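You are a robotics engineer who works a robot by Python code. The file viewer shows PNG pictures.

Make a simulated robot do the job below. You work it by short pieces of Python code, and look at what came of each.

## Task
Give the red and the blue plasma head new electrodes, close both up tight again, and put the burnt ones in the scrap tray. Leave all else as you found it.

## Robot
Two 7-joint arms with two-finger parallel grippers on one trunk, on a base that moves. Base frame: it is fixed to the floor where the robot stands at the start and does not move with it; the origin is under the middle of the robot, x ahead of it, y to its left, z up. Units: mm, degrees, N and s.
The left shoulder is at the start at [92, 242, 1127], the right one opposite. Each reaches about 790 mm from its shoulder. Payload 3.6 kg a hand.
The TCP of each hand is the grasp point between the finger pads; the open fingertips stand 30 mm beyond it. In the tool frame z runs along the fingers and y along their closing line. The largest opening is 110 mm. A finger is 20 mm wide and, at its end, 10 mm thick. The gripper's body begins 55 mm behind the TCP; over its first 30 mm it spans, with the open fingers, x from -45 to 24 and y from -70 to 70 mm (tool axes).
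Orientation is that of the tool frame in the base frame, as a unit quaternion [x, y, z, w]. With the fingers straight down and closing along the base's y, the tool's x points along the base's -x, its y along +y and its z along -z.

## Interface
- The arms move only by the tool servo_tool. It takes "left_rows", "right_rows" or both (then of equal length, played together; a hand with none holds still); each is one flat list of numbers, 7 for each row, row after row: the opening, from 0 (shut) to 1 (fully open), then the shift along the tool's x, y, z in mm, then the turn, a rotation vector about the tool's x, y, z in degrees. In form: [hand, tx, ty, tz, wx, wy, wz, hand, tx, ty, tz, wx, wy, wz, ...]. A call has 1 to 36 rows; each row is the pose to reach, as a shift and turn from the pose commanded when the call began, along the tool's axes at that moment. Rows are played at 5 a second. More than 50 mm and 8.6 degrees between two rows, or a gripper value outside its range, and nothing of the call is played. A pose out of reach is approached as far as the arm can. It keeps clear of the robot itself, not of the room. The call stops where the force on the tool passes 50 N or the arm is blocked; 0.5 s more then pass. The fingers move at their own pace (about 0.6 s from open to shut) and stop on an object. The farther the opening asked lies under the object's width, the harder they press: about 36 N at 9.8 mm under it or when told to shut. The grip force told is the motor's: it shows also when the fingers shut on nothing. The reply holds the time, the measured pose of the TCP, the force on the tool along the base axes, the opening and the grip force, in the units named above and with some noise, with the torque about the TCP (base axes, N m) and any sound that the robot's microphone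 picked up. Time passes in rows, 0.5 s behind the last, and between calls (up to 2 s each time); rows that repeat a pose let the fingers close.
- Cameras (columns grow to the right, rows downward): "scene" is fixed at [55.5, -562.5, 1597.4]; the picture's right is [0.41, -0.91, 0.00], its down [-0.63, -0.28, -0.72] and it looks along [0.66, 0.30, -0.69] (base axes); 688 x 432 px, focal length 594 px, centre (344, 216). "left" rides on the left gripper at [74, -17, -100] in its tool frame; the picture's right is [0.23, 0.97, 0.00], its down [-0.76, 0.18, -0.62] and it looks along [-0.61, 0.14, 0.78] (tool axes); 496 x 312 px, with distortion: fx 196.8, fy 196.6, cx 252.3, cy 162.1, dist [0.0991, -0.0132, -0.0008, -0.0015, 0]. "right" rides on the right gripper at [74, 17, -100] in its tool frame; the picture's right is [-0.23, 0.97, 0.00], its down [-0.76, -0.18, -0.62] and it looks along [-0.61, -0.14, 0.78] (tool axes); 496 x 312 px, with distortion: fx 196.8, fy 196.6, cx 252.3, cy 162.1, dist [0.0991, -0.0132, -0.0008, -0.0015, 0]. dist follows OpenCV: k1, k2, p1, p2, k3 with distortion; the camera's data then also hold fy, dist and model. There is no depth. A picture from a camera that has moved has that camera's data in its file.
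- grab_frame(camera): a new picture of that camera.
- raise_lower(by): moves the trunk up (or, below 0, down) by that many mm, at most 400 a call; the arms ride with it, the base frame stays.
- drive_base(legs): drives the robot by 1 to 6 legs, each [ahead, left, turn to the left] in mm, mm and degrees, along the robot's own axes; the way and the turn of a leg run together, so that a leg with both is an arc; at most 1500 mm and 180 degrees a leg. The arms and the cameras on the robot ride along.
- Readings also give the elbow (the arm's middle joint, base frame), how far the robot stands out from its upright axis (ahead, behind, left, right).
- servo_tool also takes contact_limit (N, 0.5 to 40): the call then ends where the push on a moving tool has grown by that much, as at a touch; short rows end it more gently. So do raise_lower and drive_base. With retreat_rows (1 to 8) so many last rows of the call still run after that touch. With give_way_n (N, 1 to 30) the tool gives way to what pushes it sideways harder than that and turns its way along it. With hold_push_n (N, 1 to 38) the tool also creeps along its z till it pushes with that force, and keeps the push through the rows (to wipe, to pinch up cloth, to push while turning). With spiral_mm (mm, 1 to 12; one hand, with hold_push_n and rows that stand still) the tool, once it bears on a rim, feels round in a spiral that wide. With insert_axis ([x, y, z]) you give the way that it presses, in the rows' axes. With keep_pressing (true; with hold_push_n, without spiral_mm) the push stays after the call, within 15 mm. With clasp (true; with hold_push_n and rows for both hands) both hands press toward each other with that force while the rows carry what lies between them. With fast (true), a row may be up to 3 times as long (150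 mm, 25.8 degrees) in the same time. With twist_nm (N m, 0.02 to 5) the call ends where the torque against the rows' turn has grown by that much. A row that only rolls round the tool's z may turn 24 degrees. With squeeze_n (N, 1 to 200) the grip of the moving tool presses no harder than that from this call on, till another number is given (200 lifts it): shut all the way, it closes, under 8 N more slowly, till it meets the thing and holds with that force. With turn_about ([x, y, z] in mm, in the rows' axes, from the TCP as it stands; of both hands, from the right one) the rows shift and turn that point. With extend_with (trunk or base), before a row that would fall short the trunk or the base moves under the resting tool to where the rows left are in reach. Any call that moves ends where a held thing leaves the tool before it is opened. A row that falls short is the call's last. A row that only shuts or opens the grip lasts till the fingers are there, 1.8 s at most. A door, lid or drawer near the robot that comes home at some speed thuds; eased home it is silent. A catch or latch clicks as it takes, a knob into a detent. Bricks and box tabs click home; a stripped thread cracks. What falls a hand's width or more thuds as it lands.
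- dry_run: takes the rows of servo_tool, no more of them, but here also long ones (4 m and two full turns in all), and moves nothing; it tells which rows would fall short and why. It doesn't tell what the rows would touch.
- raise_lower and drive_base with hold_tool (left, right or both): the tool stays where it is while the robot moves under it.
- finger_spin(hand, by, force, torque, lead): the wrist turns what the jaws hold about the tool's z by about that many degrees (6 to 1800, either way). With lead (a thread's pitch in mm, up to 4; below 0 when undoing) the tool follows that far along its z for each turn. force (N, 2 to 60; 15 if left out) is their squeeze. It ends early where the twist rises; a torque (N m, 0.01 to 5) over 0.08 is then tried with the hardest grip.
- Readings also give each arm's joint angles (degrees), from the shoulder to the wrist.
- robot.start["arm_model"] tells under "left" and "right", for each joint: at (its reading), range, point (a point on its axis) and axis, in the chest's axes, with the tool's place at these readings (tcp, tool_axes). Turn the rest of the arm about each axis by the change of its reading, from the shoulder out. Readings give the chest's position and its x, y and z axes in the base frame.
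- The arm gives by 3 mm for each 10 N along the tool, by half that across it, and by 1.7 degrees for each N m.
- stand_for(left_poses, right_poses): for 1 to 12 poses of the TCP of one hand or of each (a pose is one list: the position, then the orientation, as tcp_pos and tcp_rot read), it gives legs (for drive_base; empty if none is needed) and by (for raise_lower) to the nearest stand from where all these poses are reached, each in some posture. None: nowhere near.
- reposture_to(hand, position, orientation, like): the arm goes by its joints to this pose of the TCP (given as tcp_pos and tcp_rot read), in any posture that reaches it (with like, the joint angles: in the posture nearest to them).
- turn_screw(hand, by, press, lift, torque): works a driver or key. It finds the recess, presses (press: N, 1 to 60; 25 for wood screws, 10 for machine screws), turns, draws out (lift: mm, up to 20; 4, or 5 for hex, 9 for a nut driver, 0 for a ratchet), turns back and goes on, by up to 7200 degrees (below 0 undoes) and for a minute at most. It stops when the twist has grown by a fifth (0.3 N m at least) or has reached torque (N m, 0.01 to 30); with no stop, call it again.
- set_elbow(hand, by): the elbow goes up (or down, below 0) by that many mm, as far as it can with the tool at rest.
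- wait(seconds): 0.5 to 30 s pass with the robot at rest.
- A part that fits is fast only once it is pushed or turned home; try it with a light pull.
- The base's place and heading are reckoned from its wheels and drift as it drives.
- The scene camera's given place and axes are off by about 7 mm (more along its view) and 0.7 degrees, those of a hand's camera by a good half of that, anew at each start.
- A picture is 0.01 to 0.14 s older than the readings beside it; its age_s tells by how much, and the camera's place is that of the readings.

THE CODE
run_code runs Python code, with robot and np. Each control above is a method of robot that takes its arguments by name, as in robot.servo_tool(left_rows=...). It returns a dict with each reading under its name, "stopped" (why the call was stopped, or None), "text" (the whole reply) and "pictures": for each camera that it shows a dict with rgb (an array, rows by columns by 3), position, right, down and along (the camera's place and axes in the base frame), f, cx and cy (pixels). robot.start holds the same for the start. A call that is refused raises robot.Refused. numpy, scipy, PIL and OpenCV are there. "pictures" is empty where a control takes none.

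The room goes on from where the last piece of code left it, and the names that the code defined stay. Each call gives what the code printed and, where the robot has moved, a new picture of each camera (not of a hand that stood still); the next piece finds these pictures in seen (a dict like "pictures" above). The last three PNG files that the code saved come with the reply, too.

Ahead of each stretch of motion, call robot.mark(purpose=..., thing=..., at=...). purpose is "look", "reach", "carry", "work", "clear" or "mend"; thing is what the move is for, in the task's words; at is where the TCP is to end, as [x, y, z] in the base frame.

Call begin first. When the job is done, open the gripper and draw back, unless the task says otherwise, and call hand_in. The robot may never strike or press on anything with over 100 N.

Request:
begin()

```text
The code runs in /workdir/runs/start0.
t: 0.0
left_tcp_pos: [452.9, 12.2, 1151.1]
left_tcp_rot: [0.0, 1.0, -0.001, 0.0]
left_contact_force: [-0.3, -0.4, 0.1]
left_torque: [0.02, 0.01, -0.03]
left_opening: 110.0
left_grasp_force: 0.0
left_joint angles: [135.5, 12.4, -94.2, 86.2, -96.6, 117.3, -145.2]
left_elbow: [352.9, 279.1, 1296.8]
right_tcp_pos: [316.2, -263.1, 1224.4]
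right_tcp_rot: [0.0, 1.0, 0.001, 0.0]
right_contact_force: [-0.3, -0.6, -0.2]
right_torque: [0.01, 0.01, 0.0]
right_opening: 110.1
right_grasp_force: 0.0
right_joint angles: [6.1, 128.3, 49.5, 116.8, -81.0, 126.3, -172.5]
right_elbow: [131.9, -471.1, 1334.8]
trunk travel left (down, up): [-244.0, 519.0]
robot x, y, heading: [-2.7, 0.3, -0.0]
stands out: [512.0, 272.0, 341.0, 549.0]
chest position: [71.4, 0.2, 1131.5]
chest axes: [[0.9793, 0.0, -0.2023], [0.0, 1.0, 0.0001], [0.2023, -0.0001, 0.9793]]
at 0 s; pictures: scene, right, left
```

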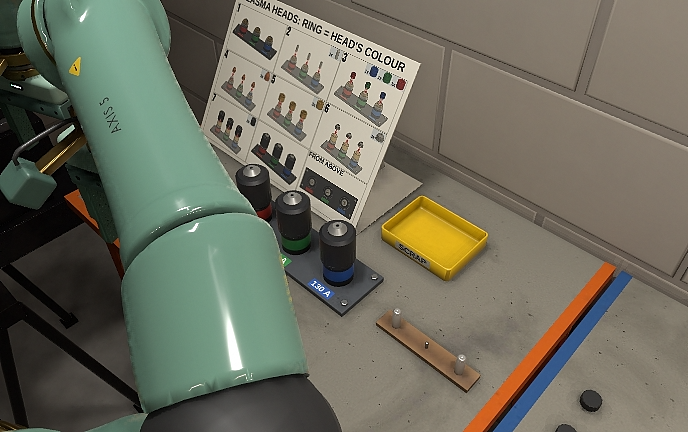

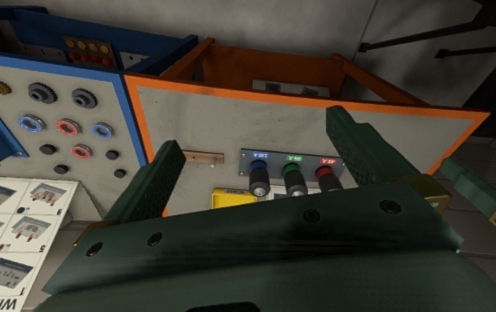

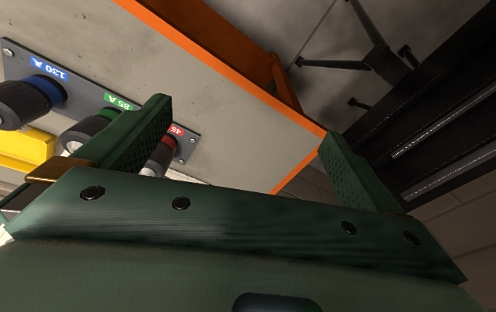

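```python
from PIL import Image
import cv2, json
print(robot.start.keys())
P=robot.start['pictures']
for k,v in P.items():
    print(k,{a:b for a,b in v.items() if a!='rgb'})
print(robot.start['arm_model'])
def crop(im,box,s,name):
    Image.fromarray(np.asarray(im)).crop(box).resize((int((box[2]-box[0])*s),int((box[3]-box[1])*s)),Image.BICUBIC).save(name)
fr=[robot.grab_frame(camera='scene') for i in range(8)]
print(fr[0].keys())
```

```text
dict_keys(['stopped', 'text', 't', 'left_tcp_pos', 'left_tcp_rot', 'left_contact_force', 'left_torque', 'left_opening', 'left_grasp_force', 'left_joint angles', 'left_elbow', 'right_tcp_pos', 'right_tcp_rot', 'right_contact_force', 'right_torque', 'right_opening', 'right_grasp_force', 'right_joint angles', 'right_elbow', 'trunk travel left (down, up)', 'robot x, y, heading', 'stands out', 'chest position', 'chest axes', 'pictures', 'arm_model'])
scene {'position': array([  55.5, -562.5, 1597.4]), 'right': array([ 0.4132, -0.9106,  0.    ]), 'down': array([-0.6271, -0.2846, -0.725 ]), 'along': array([ 0.6602,  0.2996, -0.6887]), 'f': 593.5, 'cx': 344.0, 'cy': 216.0, 'age_s': 0.1}
right {'position': array([ 242. , -246.8, 1325.9]), 'right': array([2.278e-01, 9.737e-01, 6.000e-04]), 'down': array([ 0.7619, -0.1786,  0.6226]), 'along': array([ 0.6063, -0.1414, -0.7825]), 'f': 196.8, 'cx': 252.3, 'cy': 162.1, 'fy': 196.6, 'dist': array([ 0.0991, -0.0132, -0.0008, -0.0015,  0.    ]), 'model': 'radial', 'age_s': 0.086}
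left {'position': array([ 380.5,   -5.2, 1251.8]), 'right': array([-0.2272,  0.9738,  0.0013]), 'down': array([0.7631, 0.1772, 0.6215]), 'along': array([ 0.6051,  0.1422, -0.7834]), 'f': 196.8, 'cx': 252.3, 'cy': 162.1, 'fy': 196.6, 'dist': array([ 0.0991, -0.0132, -0.0008, -0.0015,  0.    ]), 'model': 'radial', 'age_s': 0.117}
{'left': {'at': [135.47, 12.41, -94.24, 86.19, -96.64, 117.3, -145.23], 'range': [[-66.0, 170.0], [-23.0, 147.0], [-147.0, 147.0], [2.0, 144.0], [-164.0, 164.0], [-164.0, 164.0], [-172.0, 172.0]], 'point': [[19.4, 173.8, 0.2], [19.4, 241.9, 0.1], [83.5, 262.0, 65.3], [238.9, 280.5, 220.4], [281.3, 200.4, 254.1], [329.8, 12.9, 282.9], [341.0, 12.9, 229.1]], 'axis': [[0.0, -1.0, 0.0001], [-0.7132, 0.0001, 0.7009], [-0.6845, -0.215, -0.6965], [0.7002, 0.0721, -0.7103], [-0.248, 0.9575, -0.1473], [0.3817, 0.7119, 0.5895], [-0.2026, 0.0003, 0.9793]], 'slides': [False, False, False, False, False, False, False], 'tcp': [368.3, 12.9, 96.9], 'tool_axes': [[-0.9793, -0.0009, -0.2026], [-0.0008, 1.0, -0.0005], [0.2026, -0.0003, -0.9793]]}, 'right': {'at': [6.06, 128.34, 49.52, 116.77, -80.98, 126.34, -172.46], 'range': [[-66.0, 170.0], [-23.0, 147.0], [-147.0, 147.0], [2.0, 144.0], [-164.0, 164.0], [-164.0, 164.0], [-172.0, 172.0]], 'point': [[19.4, -173.5, 0.2], [19.4, -241.6, 0.2], [13.2, -315.0, 58.0], [15.8, -472.5, 212.0], [72.4, -415.3, 265.6], [180.0, -263.6, 326.9], [191.2, -263.6, 273.1]], 'axis': [[0.0, -1.0, 0.0001], [-0.9944, 0.0, -0.106], [-0.0658, -0.7842, 0.617], [-0.8103, 0.4029, 0.4257], [0.5496, 0.7745, 0.3131], [-0.0092, 0.8592, -0.5116], [0.2028, 0.0012, -0.9792]], 'slides': [False, False, False, False, False, False, False], 'tcp': [218.6, -263.4, 140.9], 'tool_axes': [[-0.9792, 0.001, -0.2028], [0.0007, 1.0, 0.0014], [0.2028, 0.0012, -0.9792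]]}}
dict_keys(['stopped', 'text', 'taken', 'pictures'])
at 0 s; pictures: none, as the robot has not moved
```

```python
def avg(cam,n=8):
    fr=[robot.grab_frame(camera=cam)['pictures'][cam] for i in range(n)]
    d=dict(fr[-1]); d['rgb']=np.mean([f['rgb'].astype(float) for f in fr],0).round().astype(np.uint8)
    return d
S0=avg('scene'); L0=avg('left'); R0=avg('right')
crop(S0['rgb'],(195,0,435,230),5,'a.png')
crop(S0['rgb'],(220,150,500,400),4.5,'b.png')
crop(R0['rgb'],(160,120,380,230),6,'c.png')
```

```text
at 0 s; pictures: a.png, b.png, c.png
```

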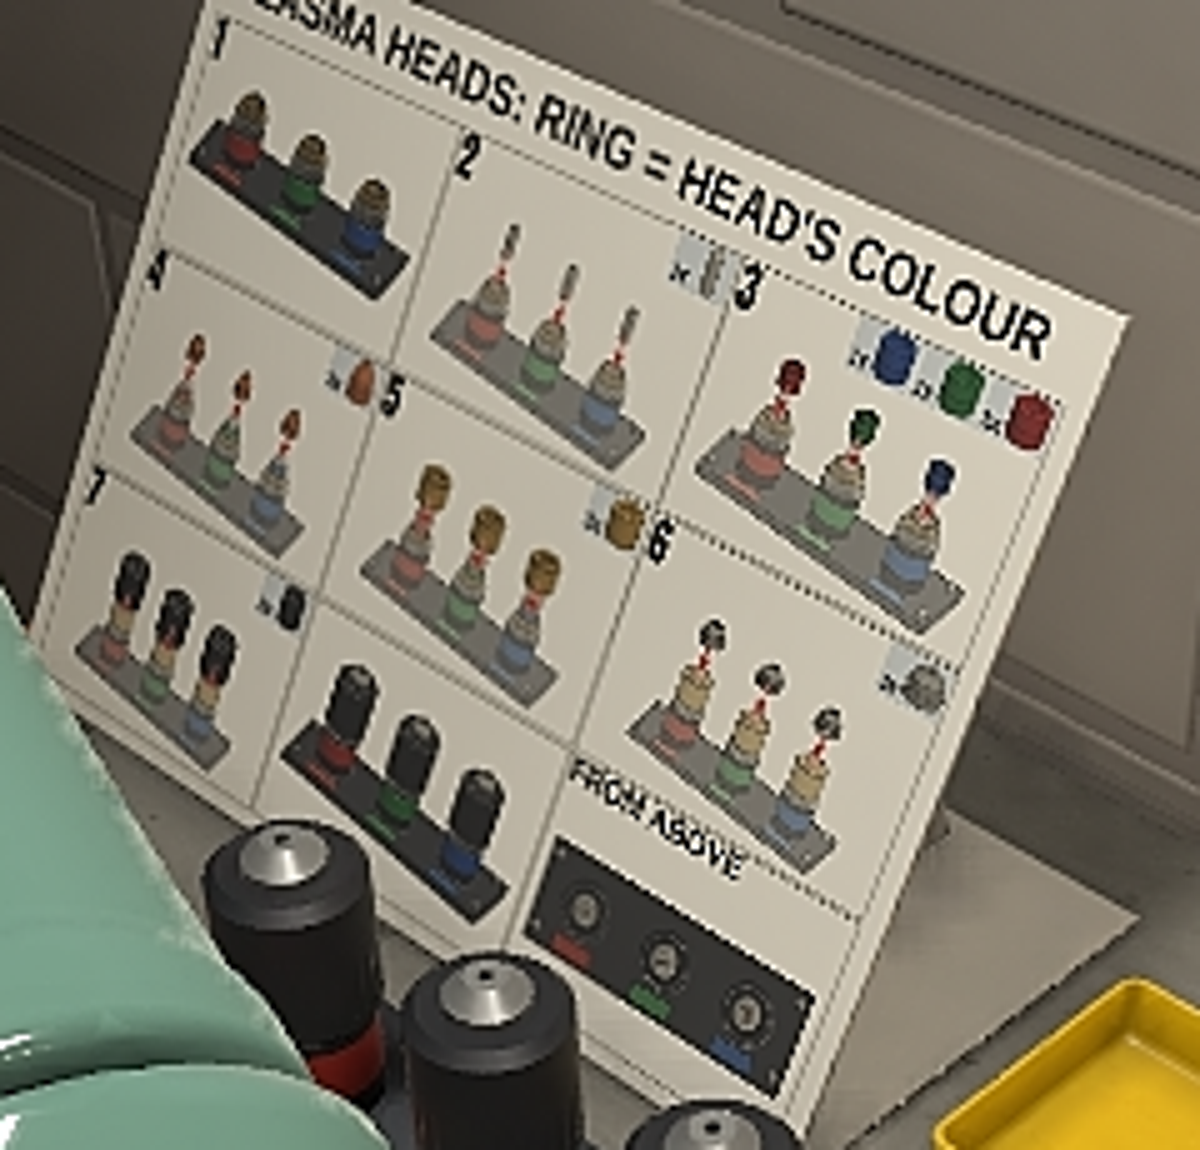

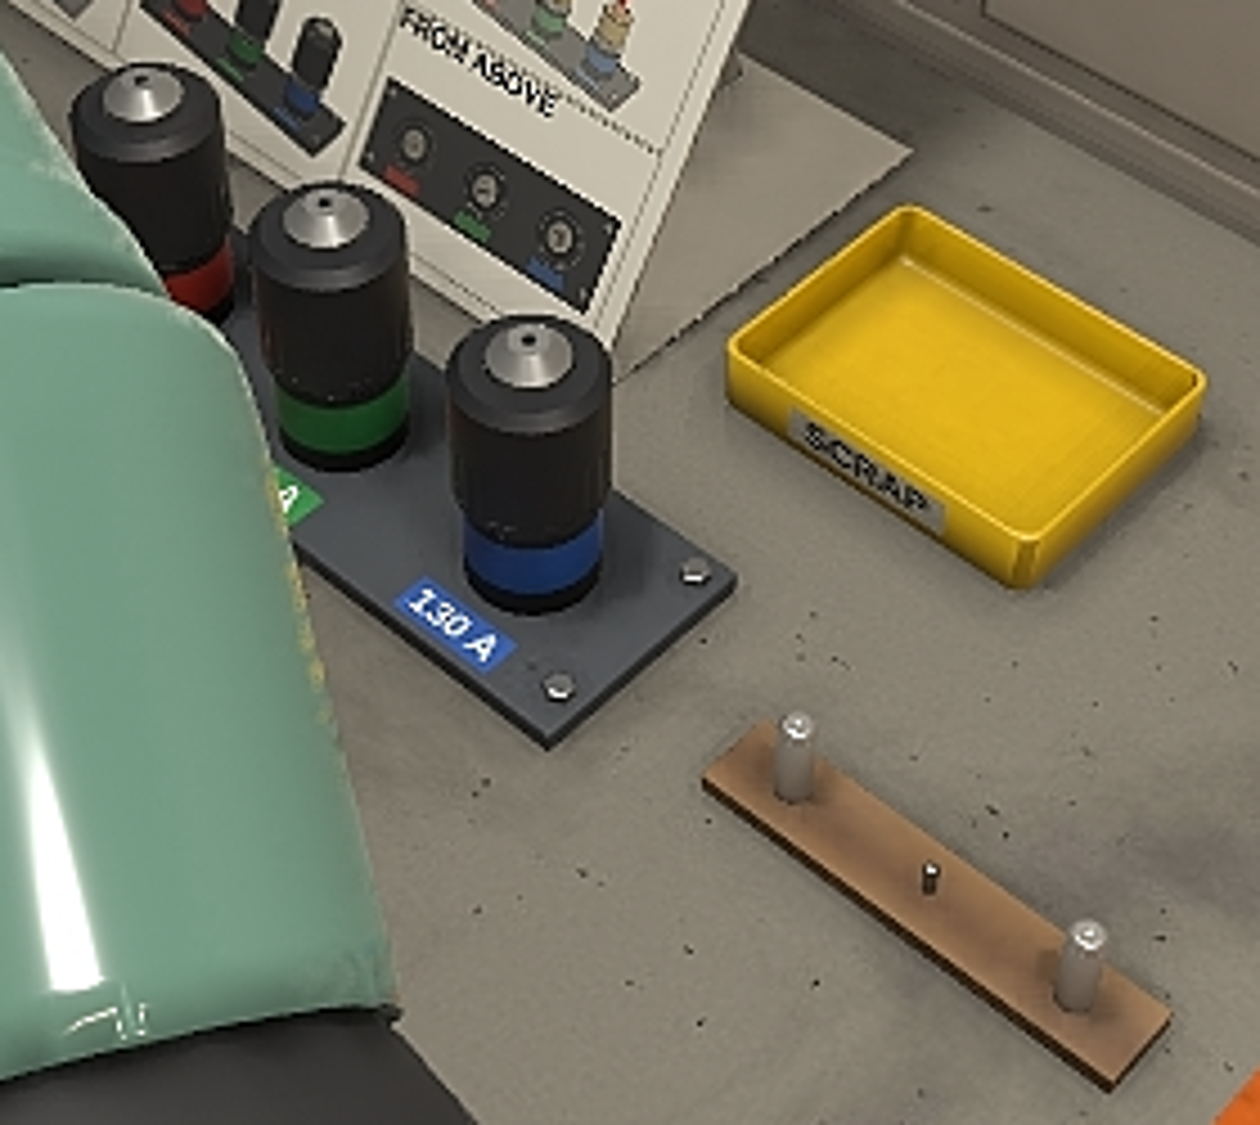

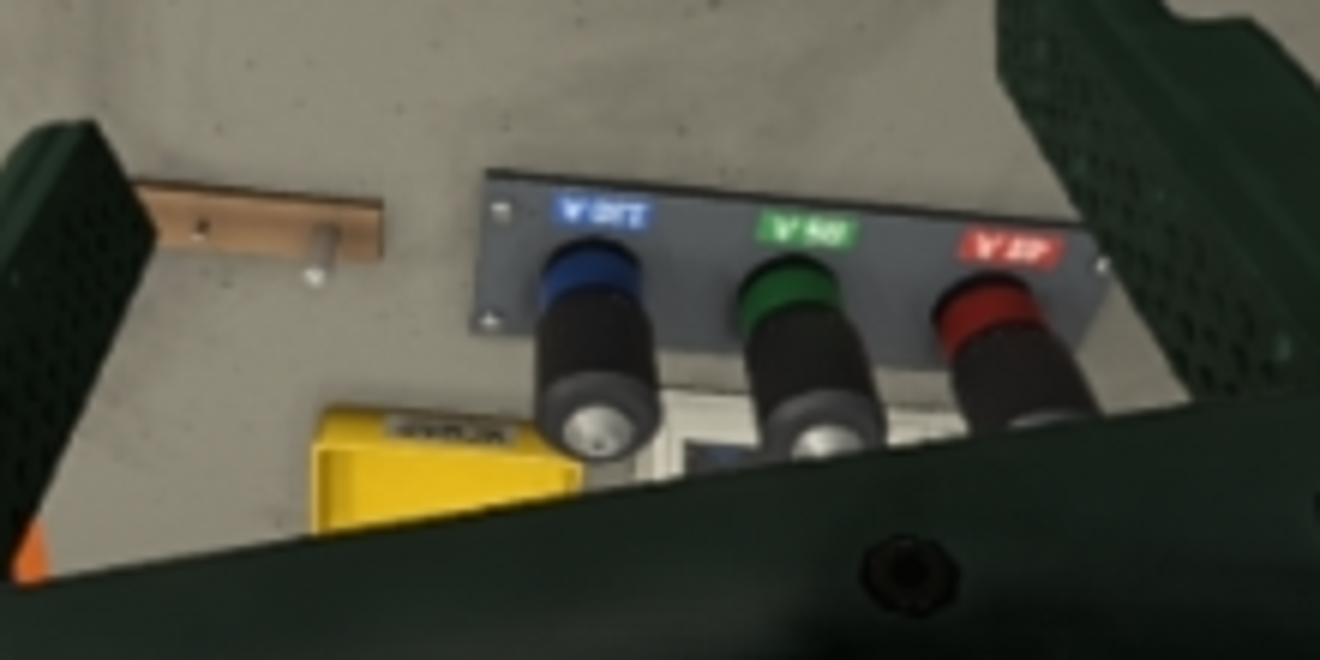

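```python
S0=avg('scene',24)
src=np.float32([[195+232/5,20/5],[195+1060/5,398/5],[195+780/5,1125/5],[195+30/5,650/5]])
dst=np.float32([[30,150],[1470,150],[1470,1350],[30,1350]])
H=cv2.getPerspectiveTransform(src,dst)
Image.fromarray(cv2.warpPerspective(S0['rgb'],H,(1500,1400),flags=cv2.INTER_CUBIC)).save('a.png')
crop(L0['rgb'],(0,20,250,220),5,'b.png')
def ray(c,u,v):
    if 'dist' in c:
        K=np.array([[c['f'],0,c['cx']],[0,c.get('fy',c['f']),c['cy']],[0,0,1]])
        x,y=cv2.undistortPointsIter(np.array([[[u,v]]],float),K,np.array(c['dist']),None,None,(3,100,1e-10))[0,0]
    else:
        x=(u-c['cx'])/c['f'];y=(v-c['cy'])/c['f']
    d=np.array(c['along'])+x*np.array(c['right'])+y*np.array(c['down'])
    return np.array(c['position'],float),d/np.linalg.norm(d)
def proj(c,X):
    X=np.atleast_2d(X)-c['position']
    z=X@c['along'];x=X@c['right']/z;y=X@c['down']/z
    if 'dist' in c:
        k1,k2,p1,p2,k3=c['dist'];r2=x*x+y*y
        s=1+k1*r2+k2*r2*r2+k3*r2**3
        x,y=x*s+2*p1*x*y+p2*(r2+2*x*x),y*s+p1*(r2+2*y*y)+2*p2*x*y
    return np.c_[c['cx']+c['f']*x,c['cy']+c.get('fy',c['f'])*y]
def tri(*obs):
    A=np.zeros((3,3));b=np.zeros(3);rs=[]
    for c,u,v in obs:
        o,d=ray(c,u,v);M=np.eye(3)-np.outer(d,d);A+=M;b+=M@o;rs.append((o,M))
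    X=np.linalg.solve(A,b)
    return X.round(1),[round(float(np.linalg.norm(M@(X-o))),1) for o,M in rs]
def onz(c,u,v,z):
    o,d=ray(c,u,v);return o+d*(z-o[2])/d[2]
sb=lambda x,y:(S0,220+x/4.5-.5,150+y/4.5-.5)
rc=lambda x,y:(R0,160+x/6-.5,120+y/6-.5)
print('blue tip',tri(sb(528,341),rc(598,445)))
print('bolt near',tri(sb(559,686),rc(501,209)))
print('bolt far',tri(sb(694,571),rc(490,320)))
print('el1 top',tri(sb(797,724),rc(315,273)))
print('peg',tri(sb(931,868),rc(200,234)))
print('strip corner',tri(sb(703,778),rc(382,205)))
print('tray corner',tri(sb(1025,540),rc(316,447)))
```

```text
blue tip (array([ 587.8, -309.2, 1012.3]), [5.3, 5.3])
bolt near (array([ 539.2, -340.1,  912.4]), [6.1, 6.1])
bolt far (array([ 602. , -361.7,  911.7]), [6.6, 6.6])
el1 top (array([ 537.5, -420.7,  937.1]), [6.8, 6.8])
peg (array([ 521.2, -471.5,  914.4]), [6.1, 6.1])
strip corner (array([ 531.9, -393.4,  902.5]), [6.0, 6.0])
tray corner (array([ 646.3, -461.4,  929.8]), [5.5, 5.5])
at 0 s; pictures: a.png, b.png
```

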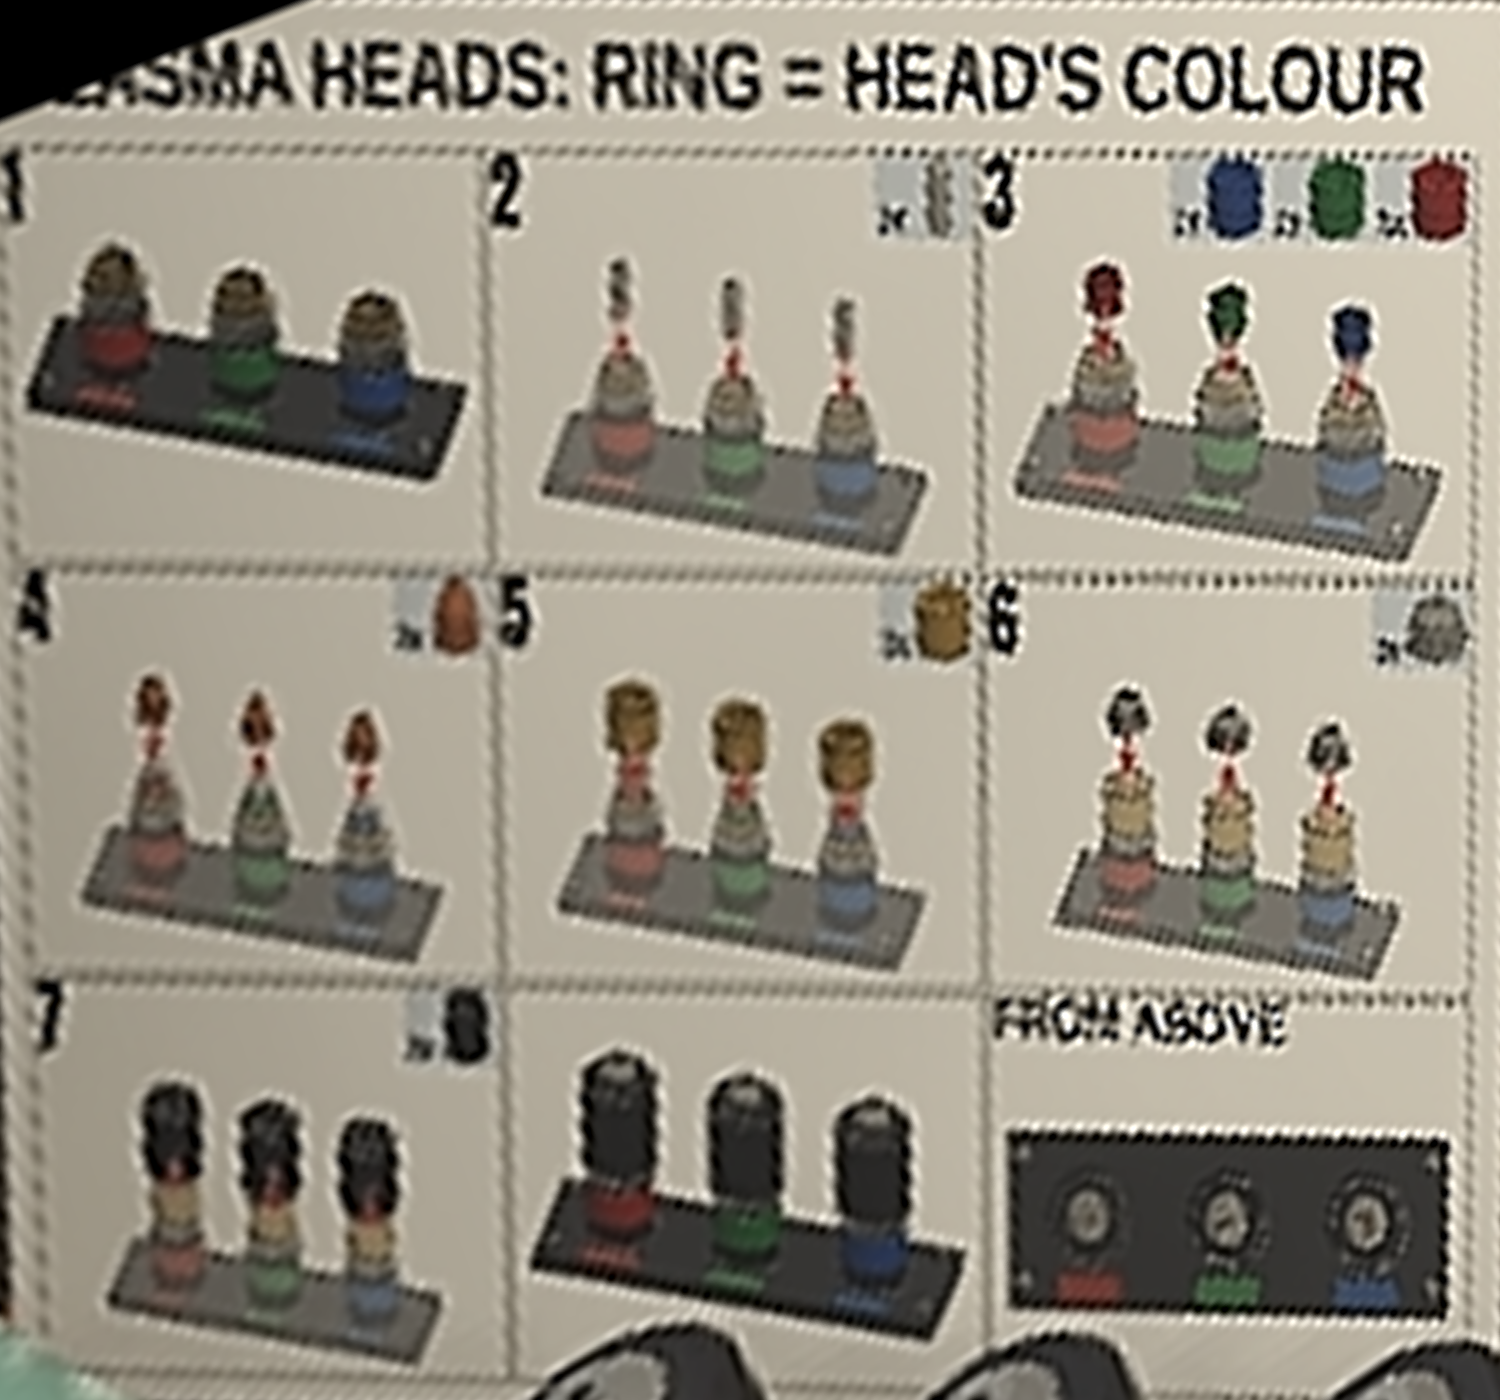

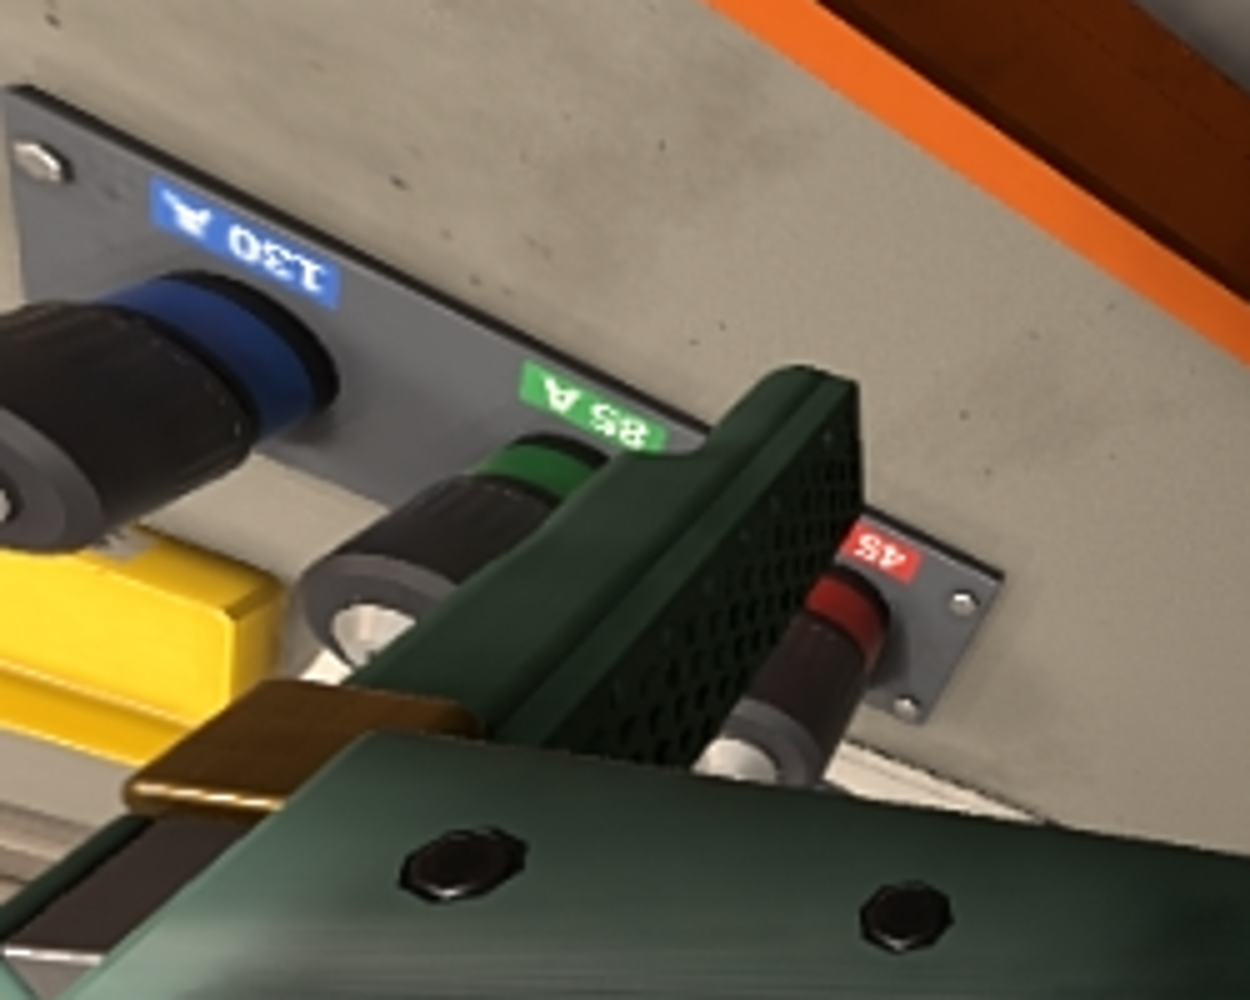

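```python
crop(R0['rgb'],(100,50,400,230),4.5,'a.png')
crop(S0['rgb'],(270,200,400,330),9,'b.png')
crop(L0['rgb'],(0,0,496,312),2.7,'c.png')
```

```text
at 0 s; pictures: a.png, b.png, c.png
```

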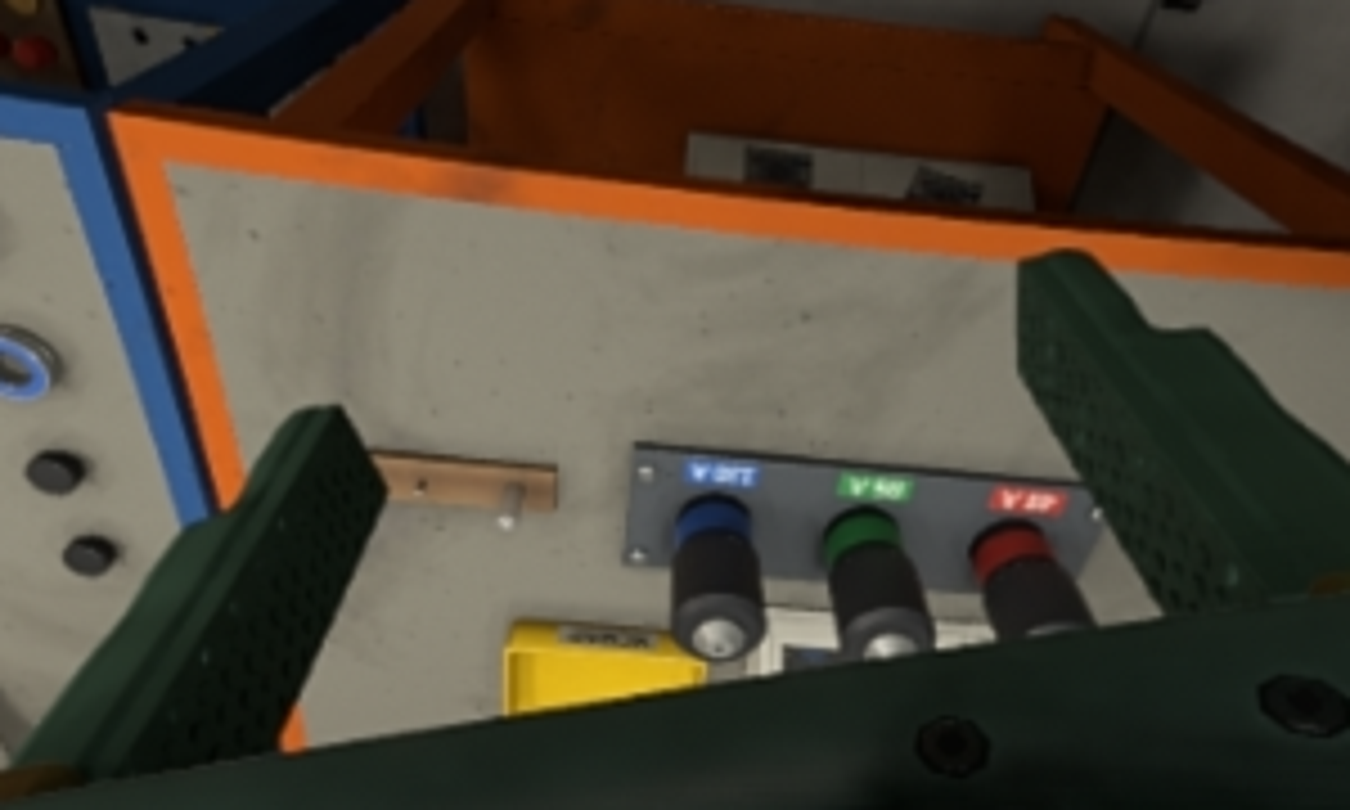

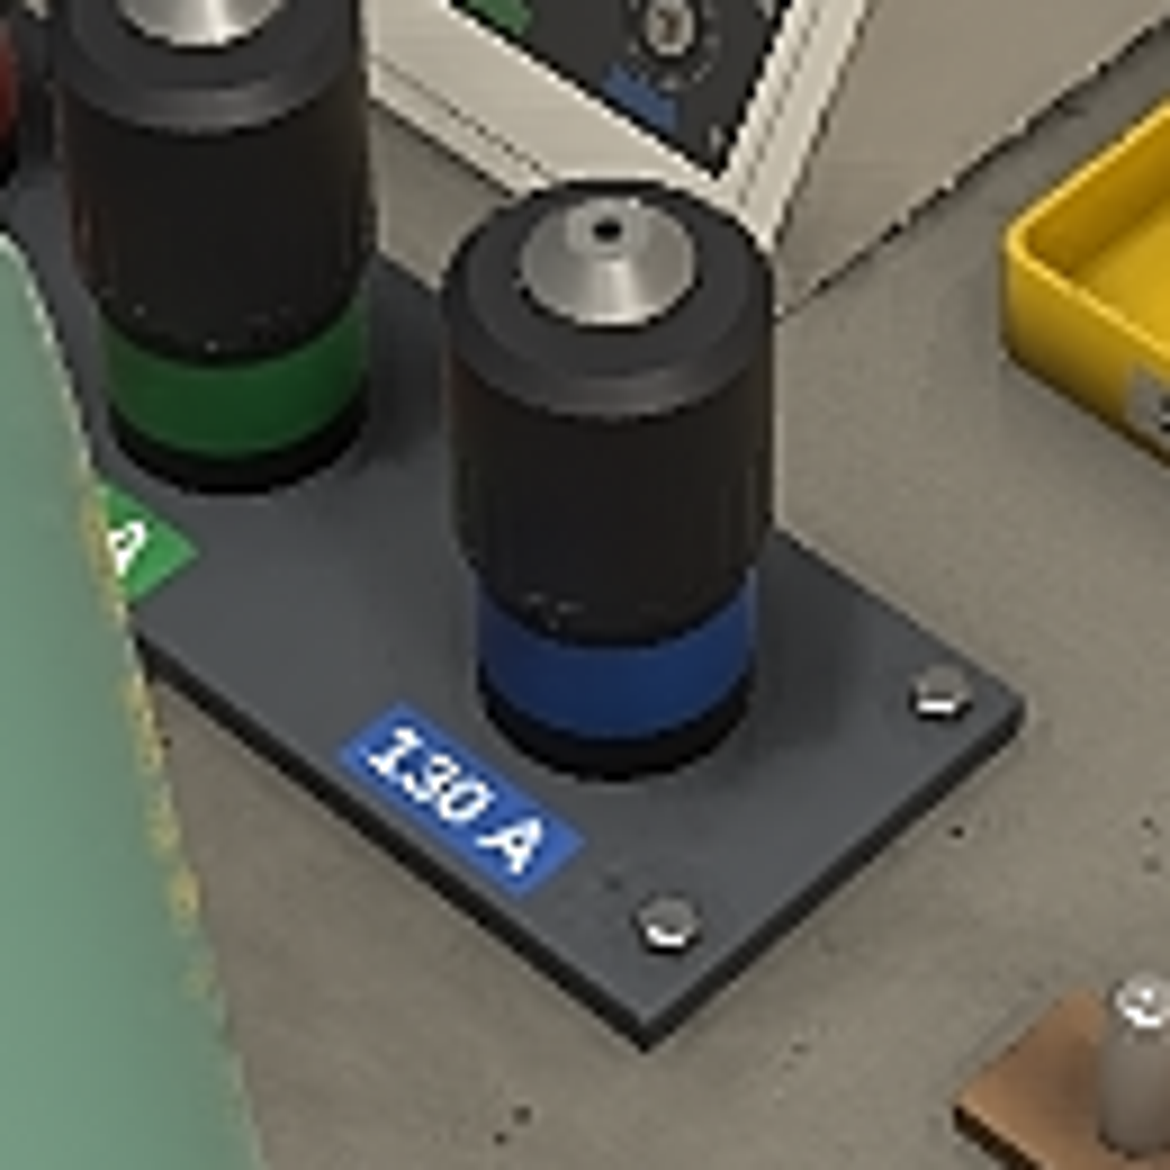

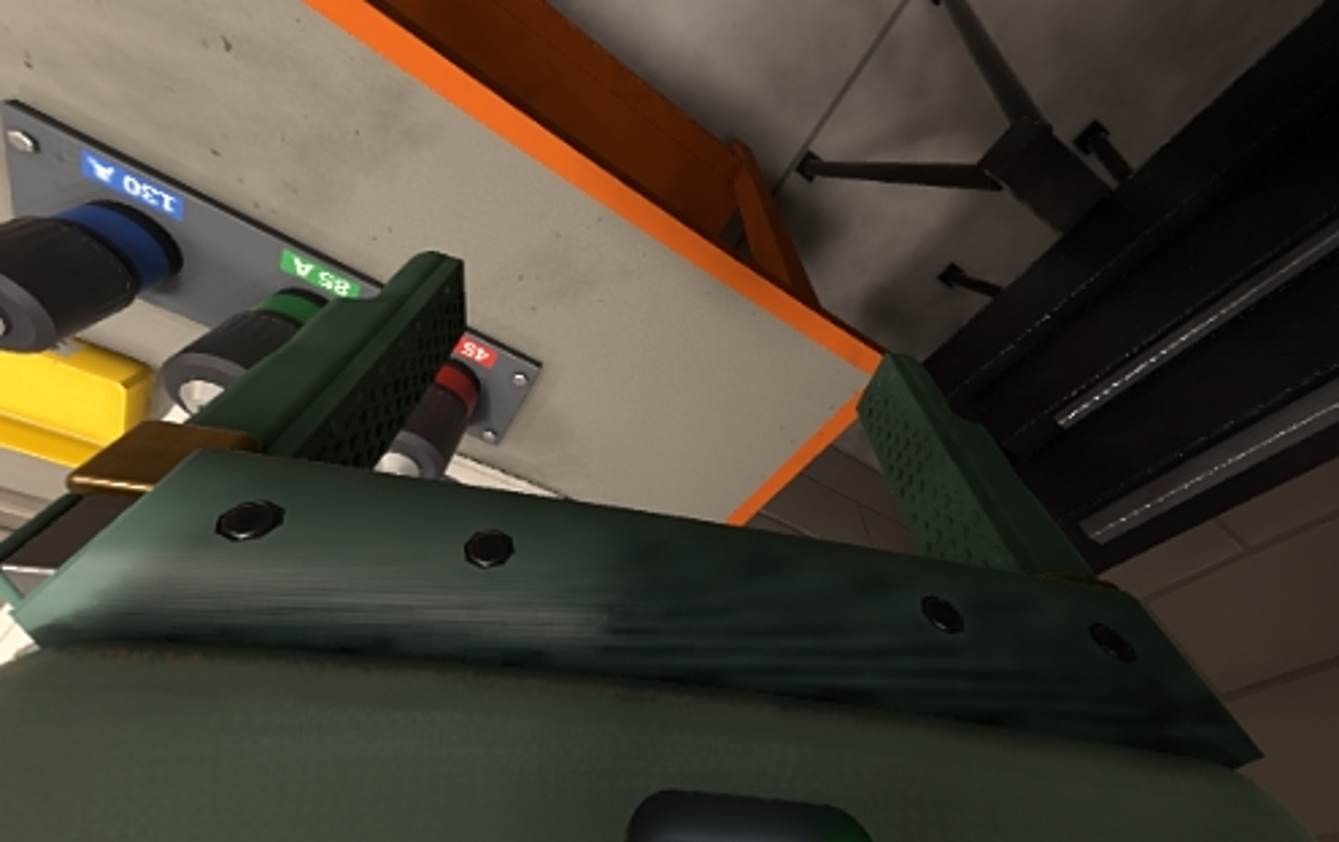

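```python
from scipy.optimize import least_squares
from scipy.spatial.transform import Rotation as Rot
np.set_printoptions(suppress=True,precision=2,linewidth=160)
s9=lambda x,y:('S',270+x/9-.5,200+y/9-.5)
s45=lambda x,y:('S',220+x/4.5-.5,150+y/4.5-.5)
r6=lambda x,y:('R',160+x/6-.5,120+y/6-.5)
l5=lambda x,y:('L',x/5-.5,20+y/5-.5)
obs={
'btip':[s9(606,229),r6(598,445)],
'boltNR':[s9(668,918),r6(501,210),l5(36,160)],
'boltFR':[s9(938,688),r6(490,321)],
'boltFL':[r6(1103,264),l5(906,707)],
'bl_far_l':[s9(405,703),r6(652,231),l5(335,308)],
'bl_far_r':[s9(585,841),r6(553,226),l5(150,218)],
'bl_near_r':[s9(520,899),r6(553,196),l5(152,178)],
'bl_near_l':[s9(338,755),r6(651,202),l5(340,268)],
'gl_far_r':[s9(198,551),r6(756,242),l5(520,399)],
'plate_nr':[s9(645,1030),r6(486,178),l5(3,98)],
'el1':[s45(797,724),r6(315,273)],
'strip':[s45(703,778),r6(382,207)],
'tray_nr':[s45(1025,540),r6(316,447)],
'tray_nl':[s45(730,345),r6(583,462),l5(228,618)],
'rl_far_l':[r6(1052,268),l5(910,582)],
}
cams0={'S':S0,'R':R0,'L':L0}
def pert(c,p):
    d=dict(c);Rr=Rot.from_rotvec(np.radians(p[3:6])).as_matrix()
    d['position']=c['position']+p[:3]
    for k in('right','down','along'): d[k]=Rr@c[k]
    return d
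names=list(obs)
X0=np.array([tri(*[(cams0[c],u,v) for c,u,v in obs[n]])[0] for n in names])
flat=['bl_far_l','bl_far_r','bl_near_r','bl_near_l','gl_far_r','plate_nr','rl_far_l']
def res(p):
    cs={k:pert(cams0[k],p[6*i:6*i+6]) for i,k in enumerate('SRL')}
    X=p[18:].reshape(-1,3);r=[]
    for n,x in zip(names,X):
        for c,u,v in obs[n]: r+=list((proj(cs[c],x)[0]-[u,v])/0.4)
    for i,s in enumerate([1,.55,.55]): r+=list(p[6*i:6*i+3]/(5*s))+list(p[6*i+3:6*i+6]/(.45*s))
    z=np.array([X[names.index(n),2] for n in flat]);r+=list((z-z.mean())/.3)
    return np.array(r)
sol=least_squares(res,np.r_[np.zeros(18),X0.ravel()])
print(sol.x[:18].reshape(3,6),np.sqrt(np.mean(sol.fun**2)))
for n,x in zip(names,sol.x[18:].reshape(-1,3)):print(n,x)
Sc=pert(S0,sol.x[:6]);Rc=pert(R0,sol.x[6:12]);Lc=pert(L0,sol.x[12:18])
zt=sol.x[18:].reshape(-1,3)[0,2]
for n,(x,y) in dict(g=(324,203),r=(141,80)).items(): print(n,onz(Sc,*s45(x,y)[1:],zt))
for (x,y) in [(165,160),(600,222),(1000,258)]: print('edge',onz(Rc,100+x/4.5,50+y/4.5,900))
for (x,y) in [(620,380),(912,152),(740,55)]: print('placard foot',onz(Sc,*s45(x,y)[1:],900))
```

```text
[[ 0.74  0.98 -3.53  0.29  0.74 -0.46]
 [-1.44 -0.18  4.24  1.09 -0.21 -0.96]
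 [ 1.22 -0.11 -3.18 -1.23  0.07  1.14]] 3.095993015284171
btip [ 583.32 -310.24 1011.59]
boltNR [ 540.07 -338.71  904.69]
boltFR [ 599.98 -361.41  907.49]
boltFL [647.29 -88.09 927.46]
bl_far_l [ 566.13 -277.91  900.93]
bl_far_r [ 551.32 -319.18  901.16]
bl_near_r [ 537.62 -313.91  900.93]
bl_near_l [ 551.71 -272.77  900.84]
gl_far_r [ 583.04 -230.28  900.88]
plate_nr [ 524.31 -342.11  900.62]
el1 [ 535.29 -420.41  931.86]
strip [ 530.75 -392.61  895.42]
tray_nr [ 639.68 -461.79  926.81]
tray_nl [ 695.14 -337.14  916.26]
rl_far_l [ 626.22 -101.14  900.93]
g [ 613.92 -223.25 1011.59]
r [ 645.03 -136.23 1011.59]
edge [ 319.41 -501.08  900.  ]
edge [ 391.78 -319.28  900.  ]
edge [ 461.2  -129.98  900.  ]
placard foot [ 678.26 -301.38  900.  ]
placard foot [ 839.62 -358.14  900.  ]
placard foot [ 869.58 -273.75  900.  ]
at 0 s; pictures: none, as the robot has not moved
```

```python
del obs['boltFL'],obs['tray_nl']
obs['boltNL']=[r6(1103,264),l5(963,601)]
names=list(obs)
X0=np.array([tri(*[(cams0[c],u,v) for c,u,v in obs[n]])[0] for n in names])
sol=least_squares(res,np.r_[np.zeros(18),X0.ravel()])
print(sol.x[:18].reshape(3,6),np.sqrt(np.mean(sol.fun**2)))
for n,x in zip(names,sol.x[18:].reshape(-1,3)):print(n,x)
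Sc=pert(S0,sol.x[:6]);Rc=pert(R0,sol.x[6:12]);Lc=pert(L0,sol.x[12:18])
zt=sol.x[18:].reshape(-1,3)[0,2]
for n,(x,y) in dict(g=(324,203),r=(141,80)).items(): print(n,onz(Sc,*s45(x,y)[1:],zt))
ZT=897
for (x,y) in [(165,160),(600,222),(1000,258)]: print('edge',onz(Rc,100+x/4.5,50+y/4.5,ZT))
for (x,y) in [(620,380),(912,152),(740,55)]: print('placard foot',onz(Sc,*s45(x,y)[1:],ZT))
# placard top right corner: lies in the vertical plane through the foot's right edge
a=onz(Sc,*s45(620,380)[1:],ZT);b=onz(Sc,*s45(912,152)[1:],ZT)
n=np.cross(b-a,[0,0,1]);o,d=ray(Sc,195+1130/5,316/5);print('top',o+d*((a-o)@n)/(d@n))
for (x,y) in [(1025,540),(730,345),(905,208),(1205,378)]: print('tray',onz(Sc,*s45(x,y)[1:],925))
def Rdown(az):
    # fingers down, tool x (camera side) at azimuth az
    a=np.radians(az);x=np.array([np.cos(a),np.sin(a),0]);z=np.array([0,0,-1.]);return np.c_[x,np.cross(z,x),z]
def rel(p0,R0_,p,R):
    return list(R0_.T@(np.array(p,float)-p0))+list(np.degrees(Rot.from_matrix(R0_.T@R).as_rotvec()))
p0=np.array(robot.start['right_tcp_pos']);Q0=Rot.from_quat(robot.start['right_tcp_rot']).as_matrix()
for P_ in [(585,-310,1100),(585,-310,1000),(646,-136,1100),(646,-136,1000)]:
  for az in (160,100,70,10):
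    r=robot.dry_run(right_rows=[1]+rel(p0,Q0,P_,Rdown(az)))
    print(P_,az,r['text'])
```

```text
[[-3.24 -0.6  -4.95 -0.03  0.63 -0.24]
 [-1.81  0.61 -0.67 -0.08  0.24  0.28]
 [ 2.79 -0.43  2.17 -0.01 -0.23 -0.06]] 0.8477102731278102
btip [ 587.22 -309.3  1000.99]
boltNR [ 539.44 -340.61  898.07]
boltFR [ 602.43 -362.51  898.45]
bl_far_l [ 566.32 -279.42  893.91]
bl_far_r [ 551.06 -321.05  894.17]
bl_near_r [ 537.35 -315.68  893.88]
bl_near_l [ 551.89 -274.17  893.77]
gl_far_r [ 583.66 -231.32  893.82]
plate_nr [ 523.69 -344.08  893.57]
el1 [ 536.55 -422.55  924.95]
strip [ 531.   -395.01  889.08]
tray_nr [ 644.79 -463.42  917.18]
rl_far_l [ 629.36 -100.77  893.82]
boltNL [633.76 -78.96 892.85]
g [ 617.8  -221.02 1000.99]
r [ 648.58 -132.94 1000.99]
edge [ 321.78 -508.91  897.  ]
edge [ 389.12 -323.69  897.  ]
edge [ 452.   -134.81  897.  ]
placard foot [ 675.85 -303.87  897.  ]
placard foot [ 838.46 -359.93  897.  ]
placard foot [ 867.69 -275.35  897.  ]
top [ 801.56 -347.2  1152.01]
tray [ 637.47 -464.64  925.  ]
tray [ 682.28 -342.97  925.  ]
tray [ 775.61 -375.97  925.  ]
tray [ 734.23 -499.93  925.  ]
(585, -310, 1100) 160 every row is in reach
(585, -310, 1100) 100 every row is in reach
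(585, -310, 1100) 70 every row is in reach
(585, -310, 1100) 10 every row is in reach
(585, -310, 1000) 160 every row is in reach
(585, -310, 1000) 100 every row is in reach
(585, -310, 1000) 70 every row is in reach
(585, -310, 1000) 10 every row is in reach
(646, -136, 1100) 160 right hand would fall short: row 1 (row 1: joint 2 at its end (1 is at the shoulder); short by 129.0 mm and 6.0 degrees; another posture of the arm reaches the last pose; with extend_with the robot looks for a place from which the rows are in reach)
(646, -136, 1100) 100 right hand would fall short: row 1 (row 1: joint 2 at its end (1 is at the shoulder); short by 134.0 mm and 28.0 degrees; another posture of the arm reaches the last pose; with extend_with the robot looks for a place from which the rows are in reach)
(646, -136, 1100) 70 right hand would fall short: row 1 (row 1: joint 2 at its end (1 is at the shoulder); short by 136.0 mm and 39.0 degrees; another posture of the arm reaches the last pose; with extend_with the robot looks for a place from which the rows are in reach)
(646, -136, 1100) 10 right hand would fall short: row 1 (row 1: joint 2 at its end (1 is at the shoulder); short by 132.0 mm and 58.0 degrees; another posture of the arm reaches the last pose; with extend_with the robot looks for a place from which the rows are in reach)
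(646, -136, 1000) 160 right hand would fall short: row 1 (row 1: joint 1, 2 at its end (1 is at the shoulder); short by 124.0 mm and 5.0 degrees; another posture of the arm reaches the last pose; with extend_with the robot looks for a place from which the rows are in reach)
(646, -136, 1000) 100 right hand would fall short: row 1 (row 1: joint 2 at its end (1 is at the shoulder); short by 125.0 mm and 23.0 degrees; another posture of the arm reaches the last pose; with extend_with the robot looks for a place from which the rows are in reach)
(646, -136, 1000) 70 right hand would fall short: row 1 (row 1: joint 1, 2 at its end (1 is at the shoulder); short by 124.0 mm and 32.0 degrees; another posture of the arm reaches the last pose; with extend_with the robot looks for a place from which the rows are in reach)
(646, -136, 1000) 10 right hand would fall short: row 1 (row 1: joint 2 at its end (1 is at the shoulder); short by 125.0 mm and 50.0 degrees; another posture of the arm reaches the last pose; with extend_with the robot looks for a place from which the rows are in reach)
at 0 s; pictures: scene
```

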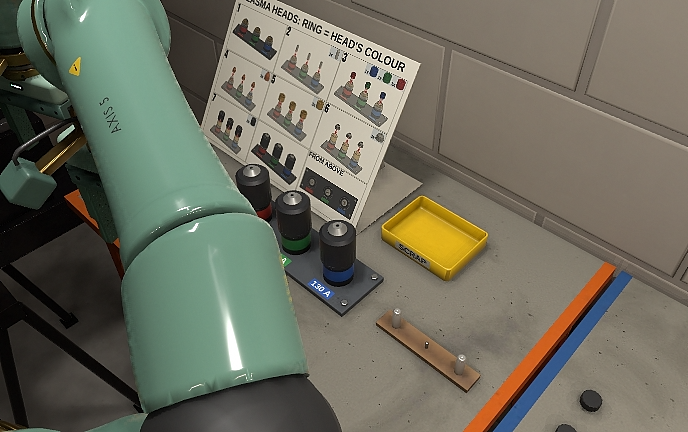

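```python
AM=robot.start['arm_model']
Cp=np.array(robot.start['chest position']);CA=np.array(robot.start['chest axes']).T
def fk(h,q,Cp=Cp,CA=CA,allp=False):
    m=AM[h];Rr=np.eye(3);t=np.zeros(3);pts=[]
    for i in range(7):
        a=np.array(m['axis'][i]);a=a/np.linalg.norm(a);p=np.array(m['point'][i])
        pts.append(Rr@p+t)
        Ri=Rot.from_rotvec(a*np.radians(q[i]-m['at'][i])).as_matrix()
        t=t+Rr@(p-Ri@p);Rr=Rr@Ri
    P=Cp+CA@(Rr@np.array(m['tcp'])+t);Q=CA@Rr@np.array(m['tool_axes']).T
    if allp: return P,Q,[Cp+CA@x for x in pts]
    return P,Q
print(fk('right',AM['right']['at'],allp=True))
rng=np.random.default_rng(0)
def iks(h,P,Q,n=40,Cp=Cp,CA=CA):
    rg=np.array(AM[h]['range']);out=[]
    for k in range(n):
        q0=rng.uniform(rg[:,0],rg[:,1])
        def f(q):
            p,R_=fk(h,q,Cp,CA);return np.r_[p-P,200*Rot.from_matrix(R_@Q.T).as_rotvec()]
        s=least_squares(f,q0,bounds=(rg[:,0],rg[:,1]),max_nfev=60)
        if s.cost<.5: out.append(s.x)
    return out
for P_ in [(587,-309,1000),(649,-133,1000)]:
    print(P_)
    o=iks('right',np.array(P_),Rdown(90),50)
    o.sort(key=lambda q:(q[4]>0,q[0]))
    for q in o: print(q.round(0),fk('right',q,allp=True)[2][3].round(0))
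```

```text
(array([ 313.98, -263.21, 1225.23]), array([[-1.,  0.,  0.],
       [ 0.,  1.,  0.],
       [-0.,  0., -1.]]), [array([  90.44, -173.3 , 1127.75]), array([  90.44, -241.4 , 1127.75]), array([  96.06, -314.81, 1185.6 ]), array([ 129.76, -472.32, 1335.87]), array([ 196.03, -415.13, 1376.91]), array([ 313.81, -263.43, 1415.19]), array([ 313.89, -263.43, 1360.24])])
(587, -309, 1000)
[ -57.  138.   66.   77. -105.  102.  -91.] [ 326. -432. 1207.]
[-44. 145.  41.  77. -80.  86. -90.] [ 323. -404. 1260.]
[-43. 146.  39.  77. -78.  85. -91.] [ 323. -400. 1266.]
[-43. 146.  38.  77. -77.  84. -91.] [ 322. -400. 1266.]
[  88.  -23.   53.   77.   -1. -157.  113.] [ 382. -141. 1073.]
[  96.   43.  -68.   77. -149.  135. -108.] [ 337. -434. 1113.]
[ 103.   44.  -80.   77. -135.  125. -101.] [ 333. -439. 1138.]
[ 104.   44.  -83.   77. -133.  124. -100.] [ 333. -439. 1143.]
[ 108.   45.  -89.   77. -127.  119.  -97.] [ 331. -440. 1155.]
[ 111.   45.  -93.   77. -123.  116.  -96.] [ 330. -440. 1164.]
[ 137.   34. -141.   77.  -78.   85.  -91.] [ 323. -401. 1265.]
[ 139.  -14.  146.   77. -119.  -76.   79.] [ 349. -181. 1294.]
[-50. 141.  53.  77. 144. -94. 147.] [ 324. -421. 1234.]
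[-45. 144.  43.  77. 148. -88. 141.] [ 323. -408. 1256.]
[-42. 147.  37.  77. 152. -84. 137.] [ 323. -397. 1269.]
[  85.   37.  -47.   77.  137. -159. -171.] [ 345. -414. 1070.]
[  85.   38.  -48.   77.  137. -158. -172.] [ 345. -415. 1071.]
[  86.  -22.   50.   77.    8. -164.  120.] [ 382. -147. 1065.]
[  86.  -22.   50.   77.    8. -163.  119.] [ 382. -146. 1066.]
[ 88. -23.  53.  77.  43. 157. 157.] [ 382. -141. 1073.]
[  97.   43.  -70.   77.  132. -133.  172.] [ 337. -435. 1117.]
[  99.   44.  -74.   77.  132. -130.  170.] [ 335. -437. 1126.]
[ 100.   44.  -75.   77.  132. -130.  170.] [ 335. -437. 1127.]
[ 115.   44. -100.   77.  136. -111.  159.] [ 329. -439. 1178.]
[ 119.   44. -107.   77.  137. -107.  156.] [ 327. -436. 1193.]
[ 131.  -22.  128.   77.   31.   87. -156.] [ 359. -145. 1257.]
[ 139.  -14.  145.   77.   18.   76. -144.] [ 349. -180. 1293.]
(649, -133, 1000)
[ 106.   12.  -84.   48. -133.  121.  -95.] [ 401. -277. 1153.]
[ 107.   12.  -88.   48. -128.  118.  -94.] [ 400. -278. 1158.]
[ 113.   11. -103.   48. -110.  109.  -90.] [ 397. -275. 1183.]
[ 114.   11. -105.   48. -107.  108.  -90.] [ 396. -274. 1187.]
[ 122.    7. -129.   48.  -79.   96.  -89.] [ 389. -257. 1221.]
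[ 127.    1. -147.   48.  -57.   89.  -93.] [ 382. -233. 1241.]
[  87.  -21.   22.   48.   43. -164.  163.] [ 383. -141. 1077.]
[  87.  -21.   22.   48.   43. -164.  163.] [ 383. -141. 1077.]
[  87.  -22.   24.   48.   39. -162.  160.] [ 382. -138. 1078.]
[  87.  -22.   25.   48.   74.  162. -165.] [ 382. -137. 1078.]
[  87.  -22.   25.   48.   38. -162.  160.] [ 382. -137. 1079.]
[  87.  -22.   26.   48.   37. -161.  159.] [ 381. -136. 1079.]
[  87.  -22.   27.   48.   35. -160.  157.] [ 381. -135. 1080.]
[  88.   -0.  -28.   48.  105. -164. -172.] [ 399. -226. 1076.]
[  88.   -0.  -28.   48.  105. -164. -172.] [ 399. -226. 1076.]
[  88.   -1.  -27.   47.  136.  164. -141.] [ 399. -224. 1078.]
[  91.    4.  -42.   48.  164.  151. -124.] [ 402. -246. 1090.]
[ 101.   11.  -71.   48.  123. -129.  172.] [ 402. -273. 1132.]
[ 103.   11.  -76.   48.  126. -126.  170.] [ 402. -275. 1140.]
at 0 s; pictures: none, as the robot has not moved
```

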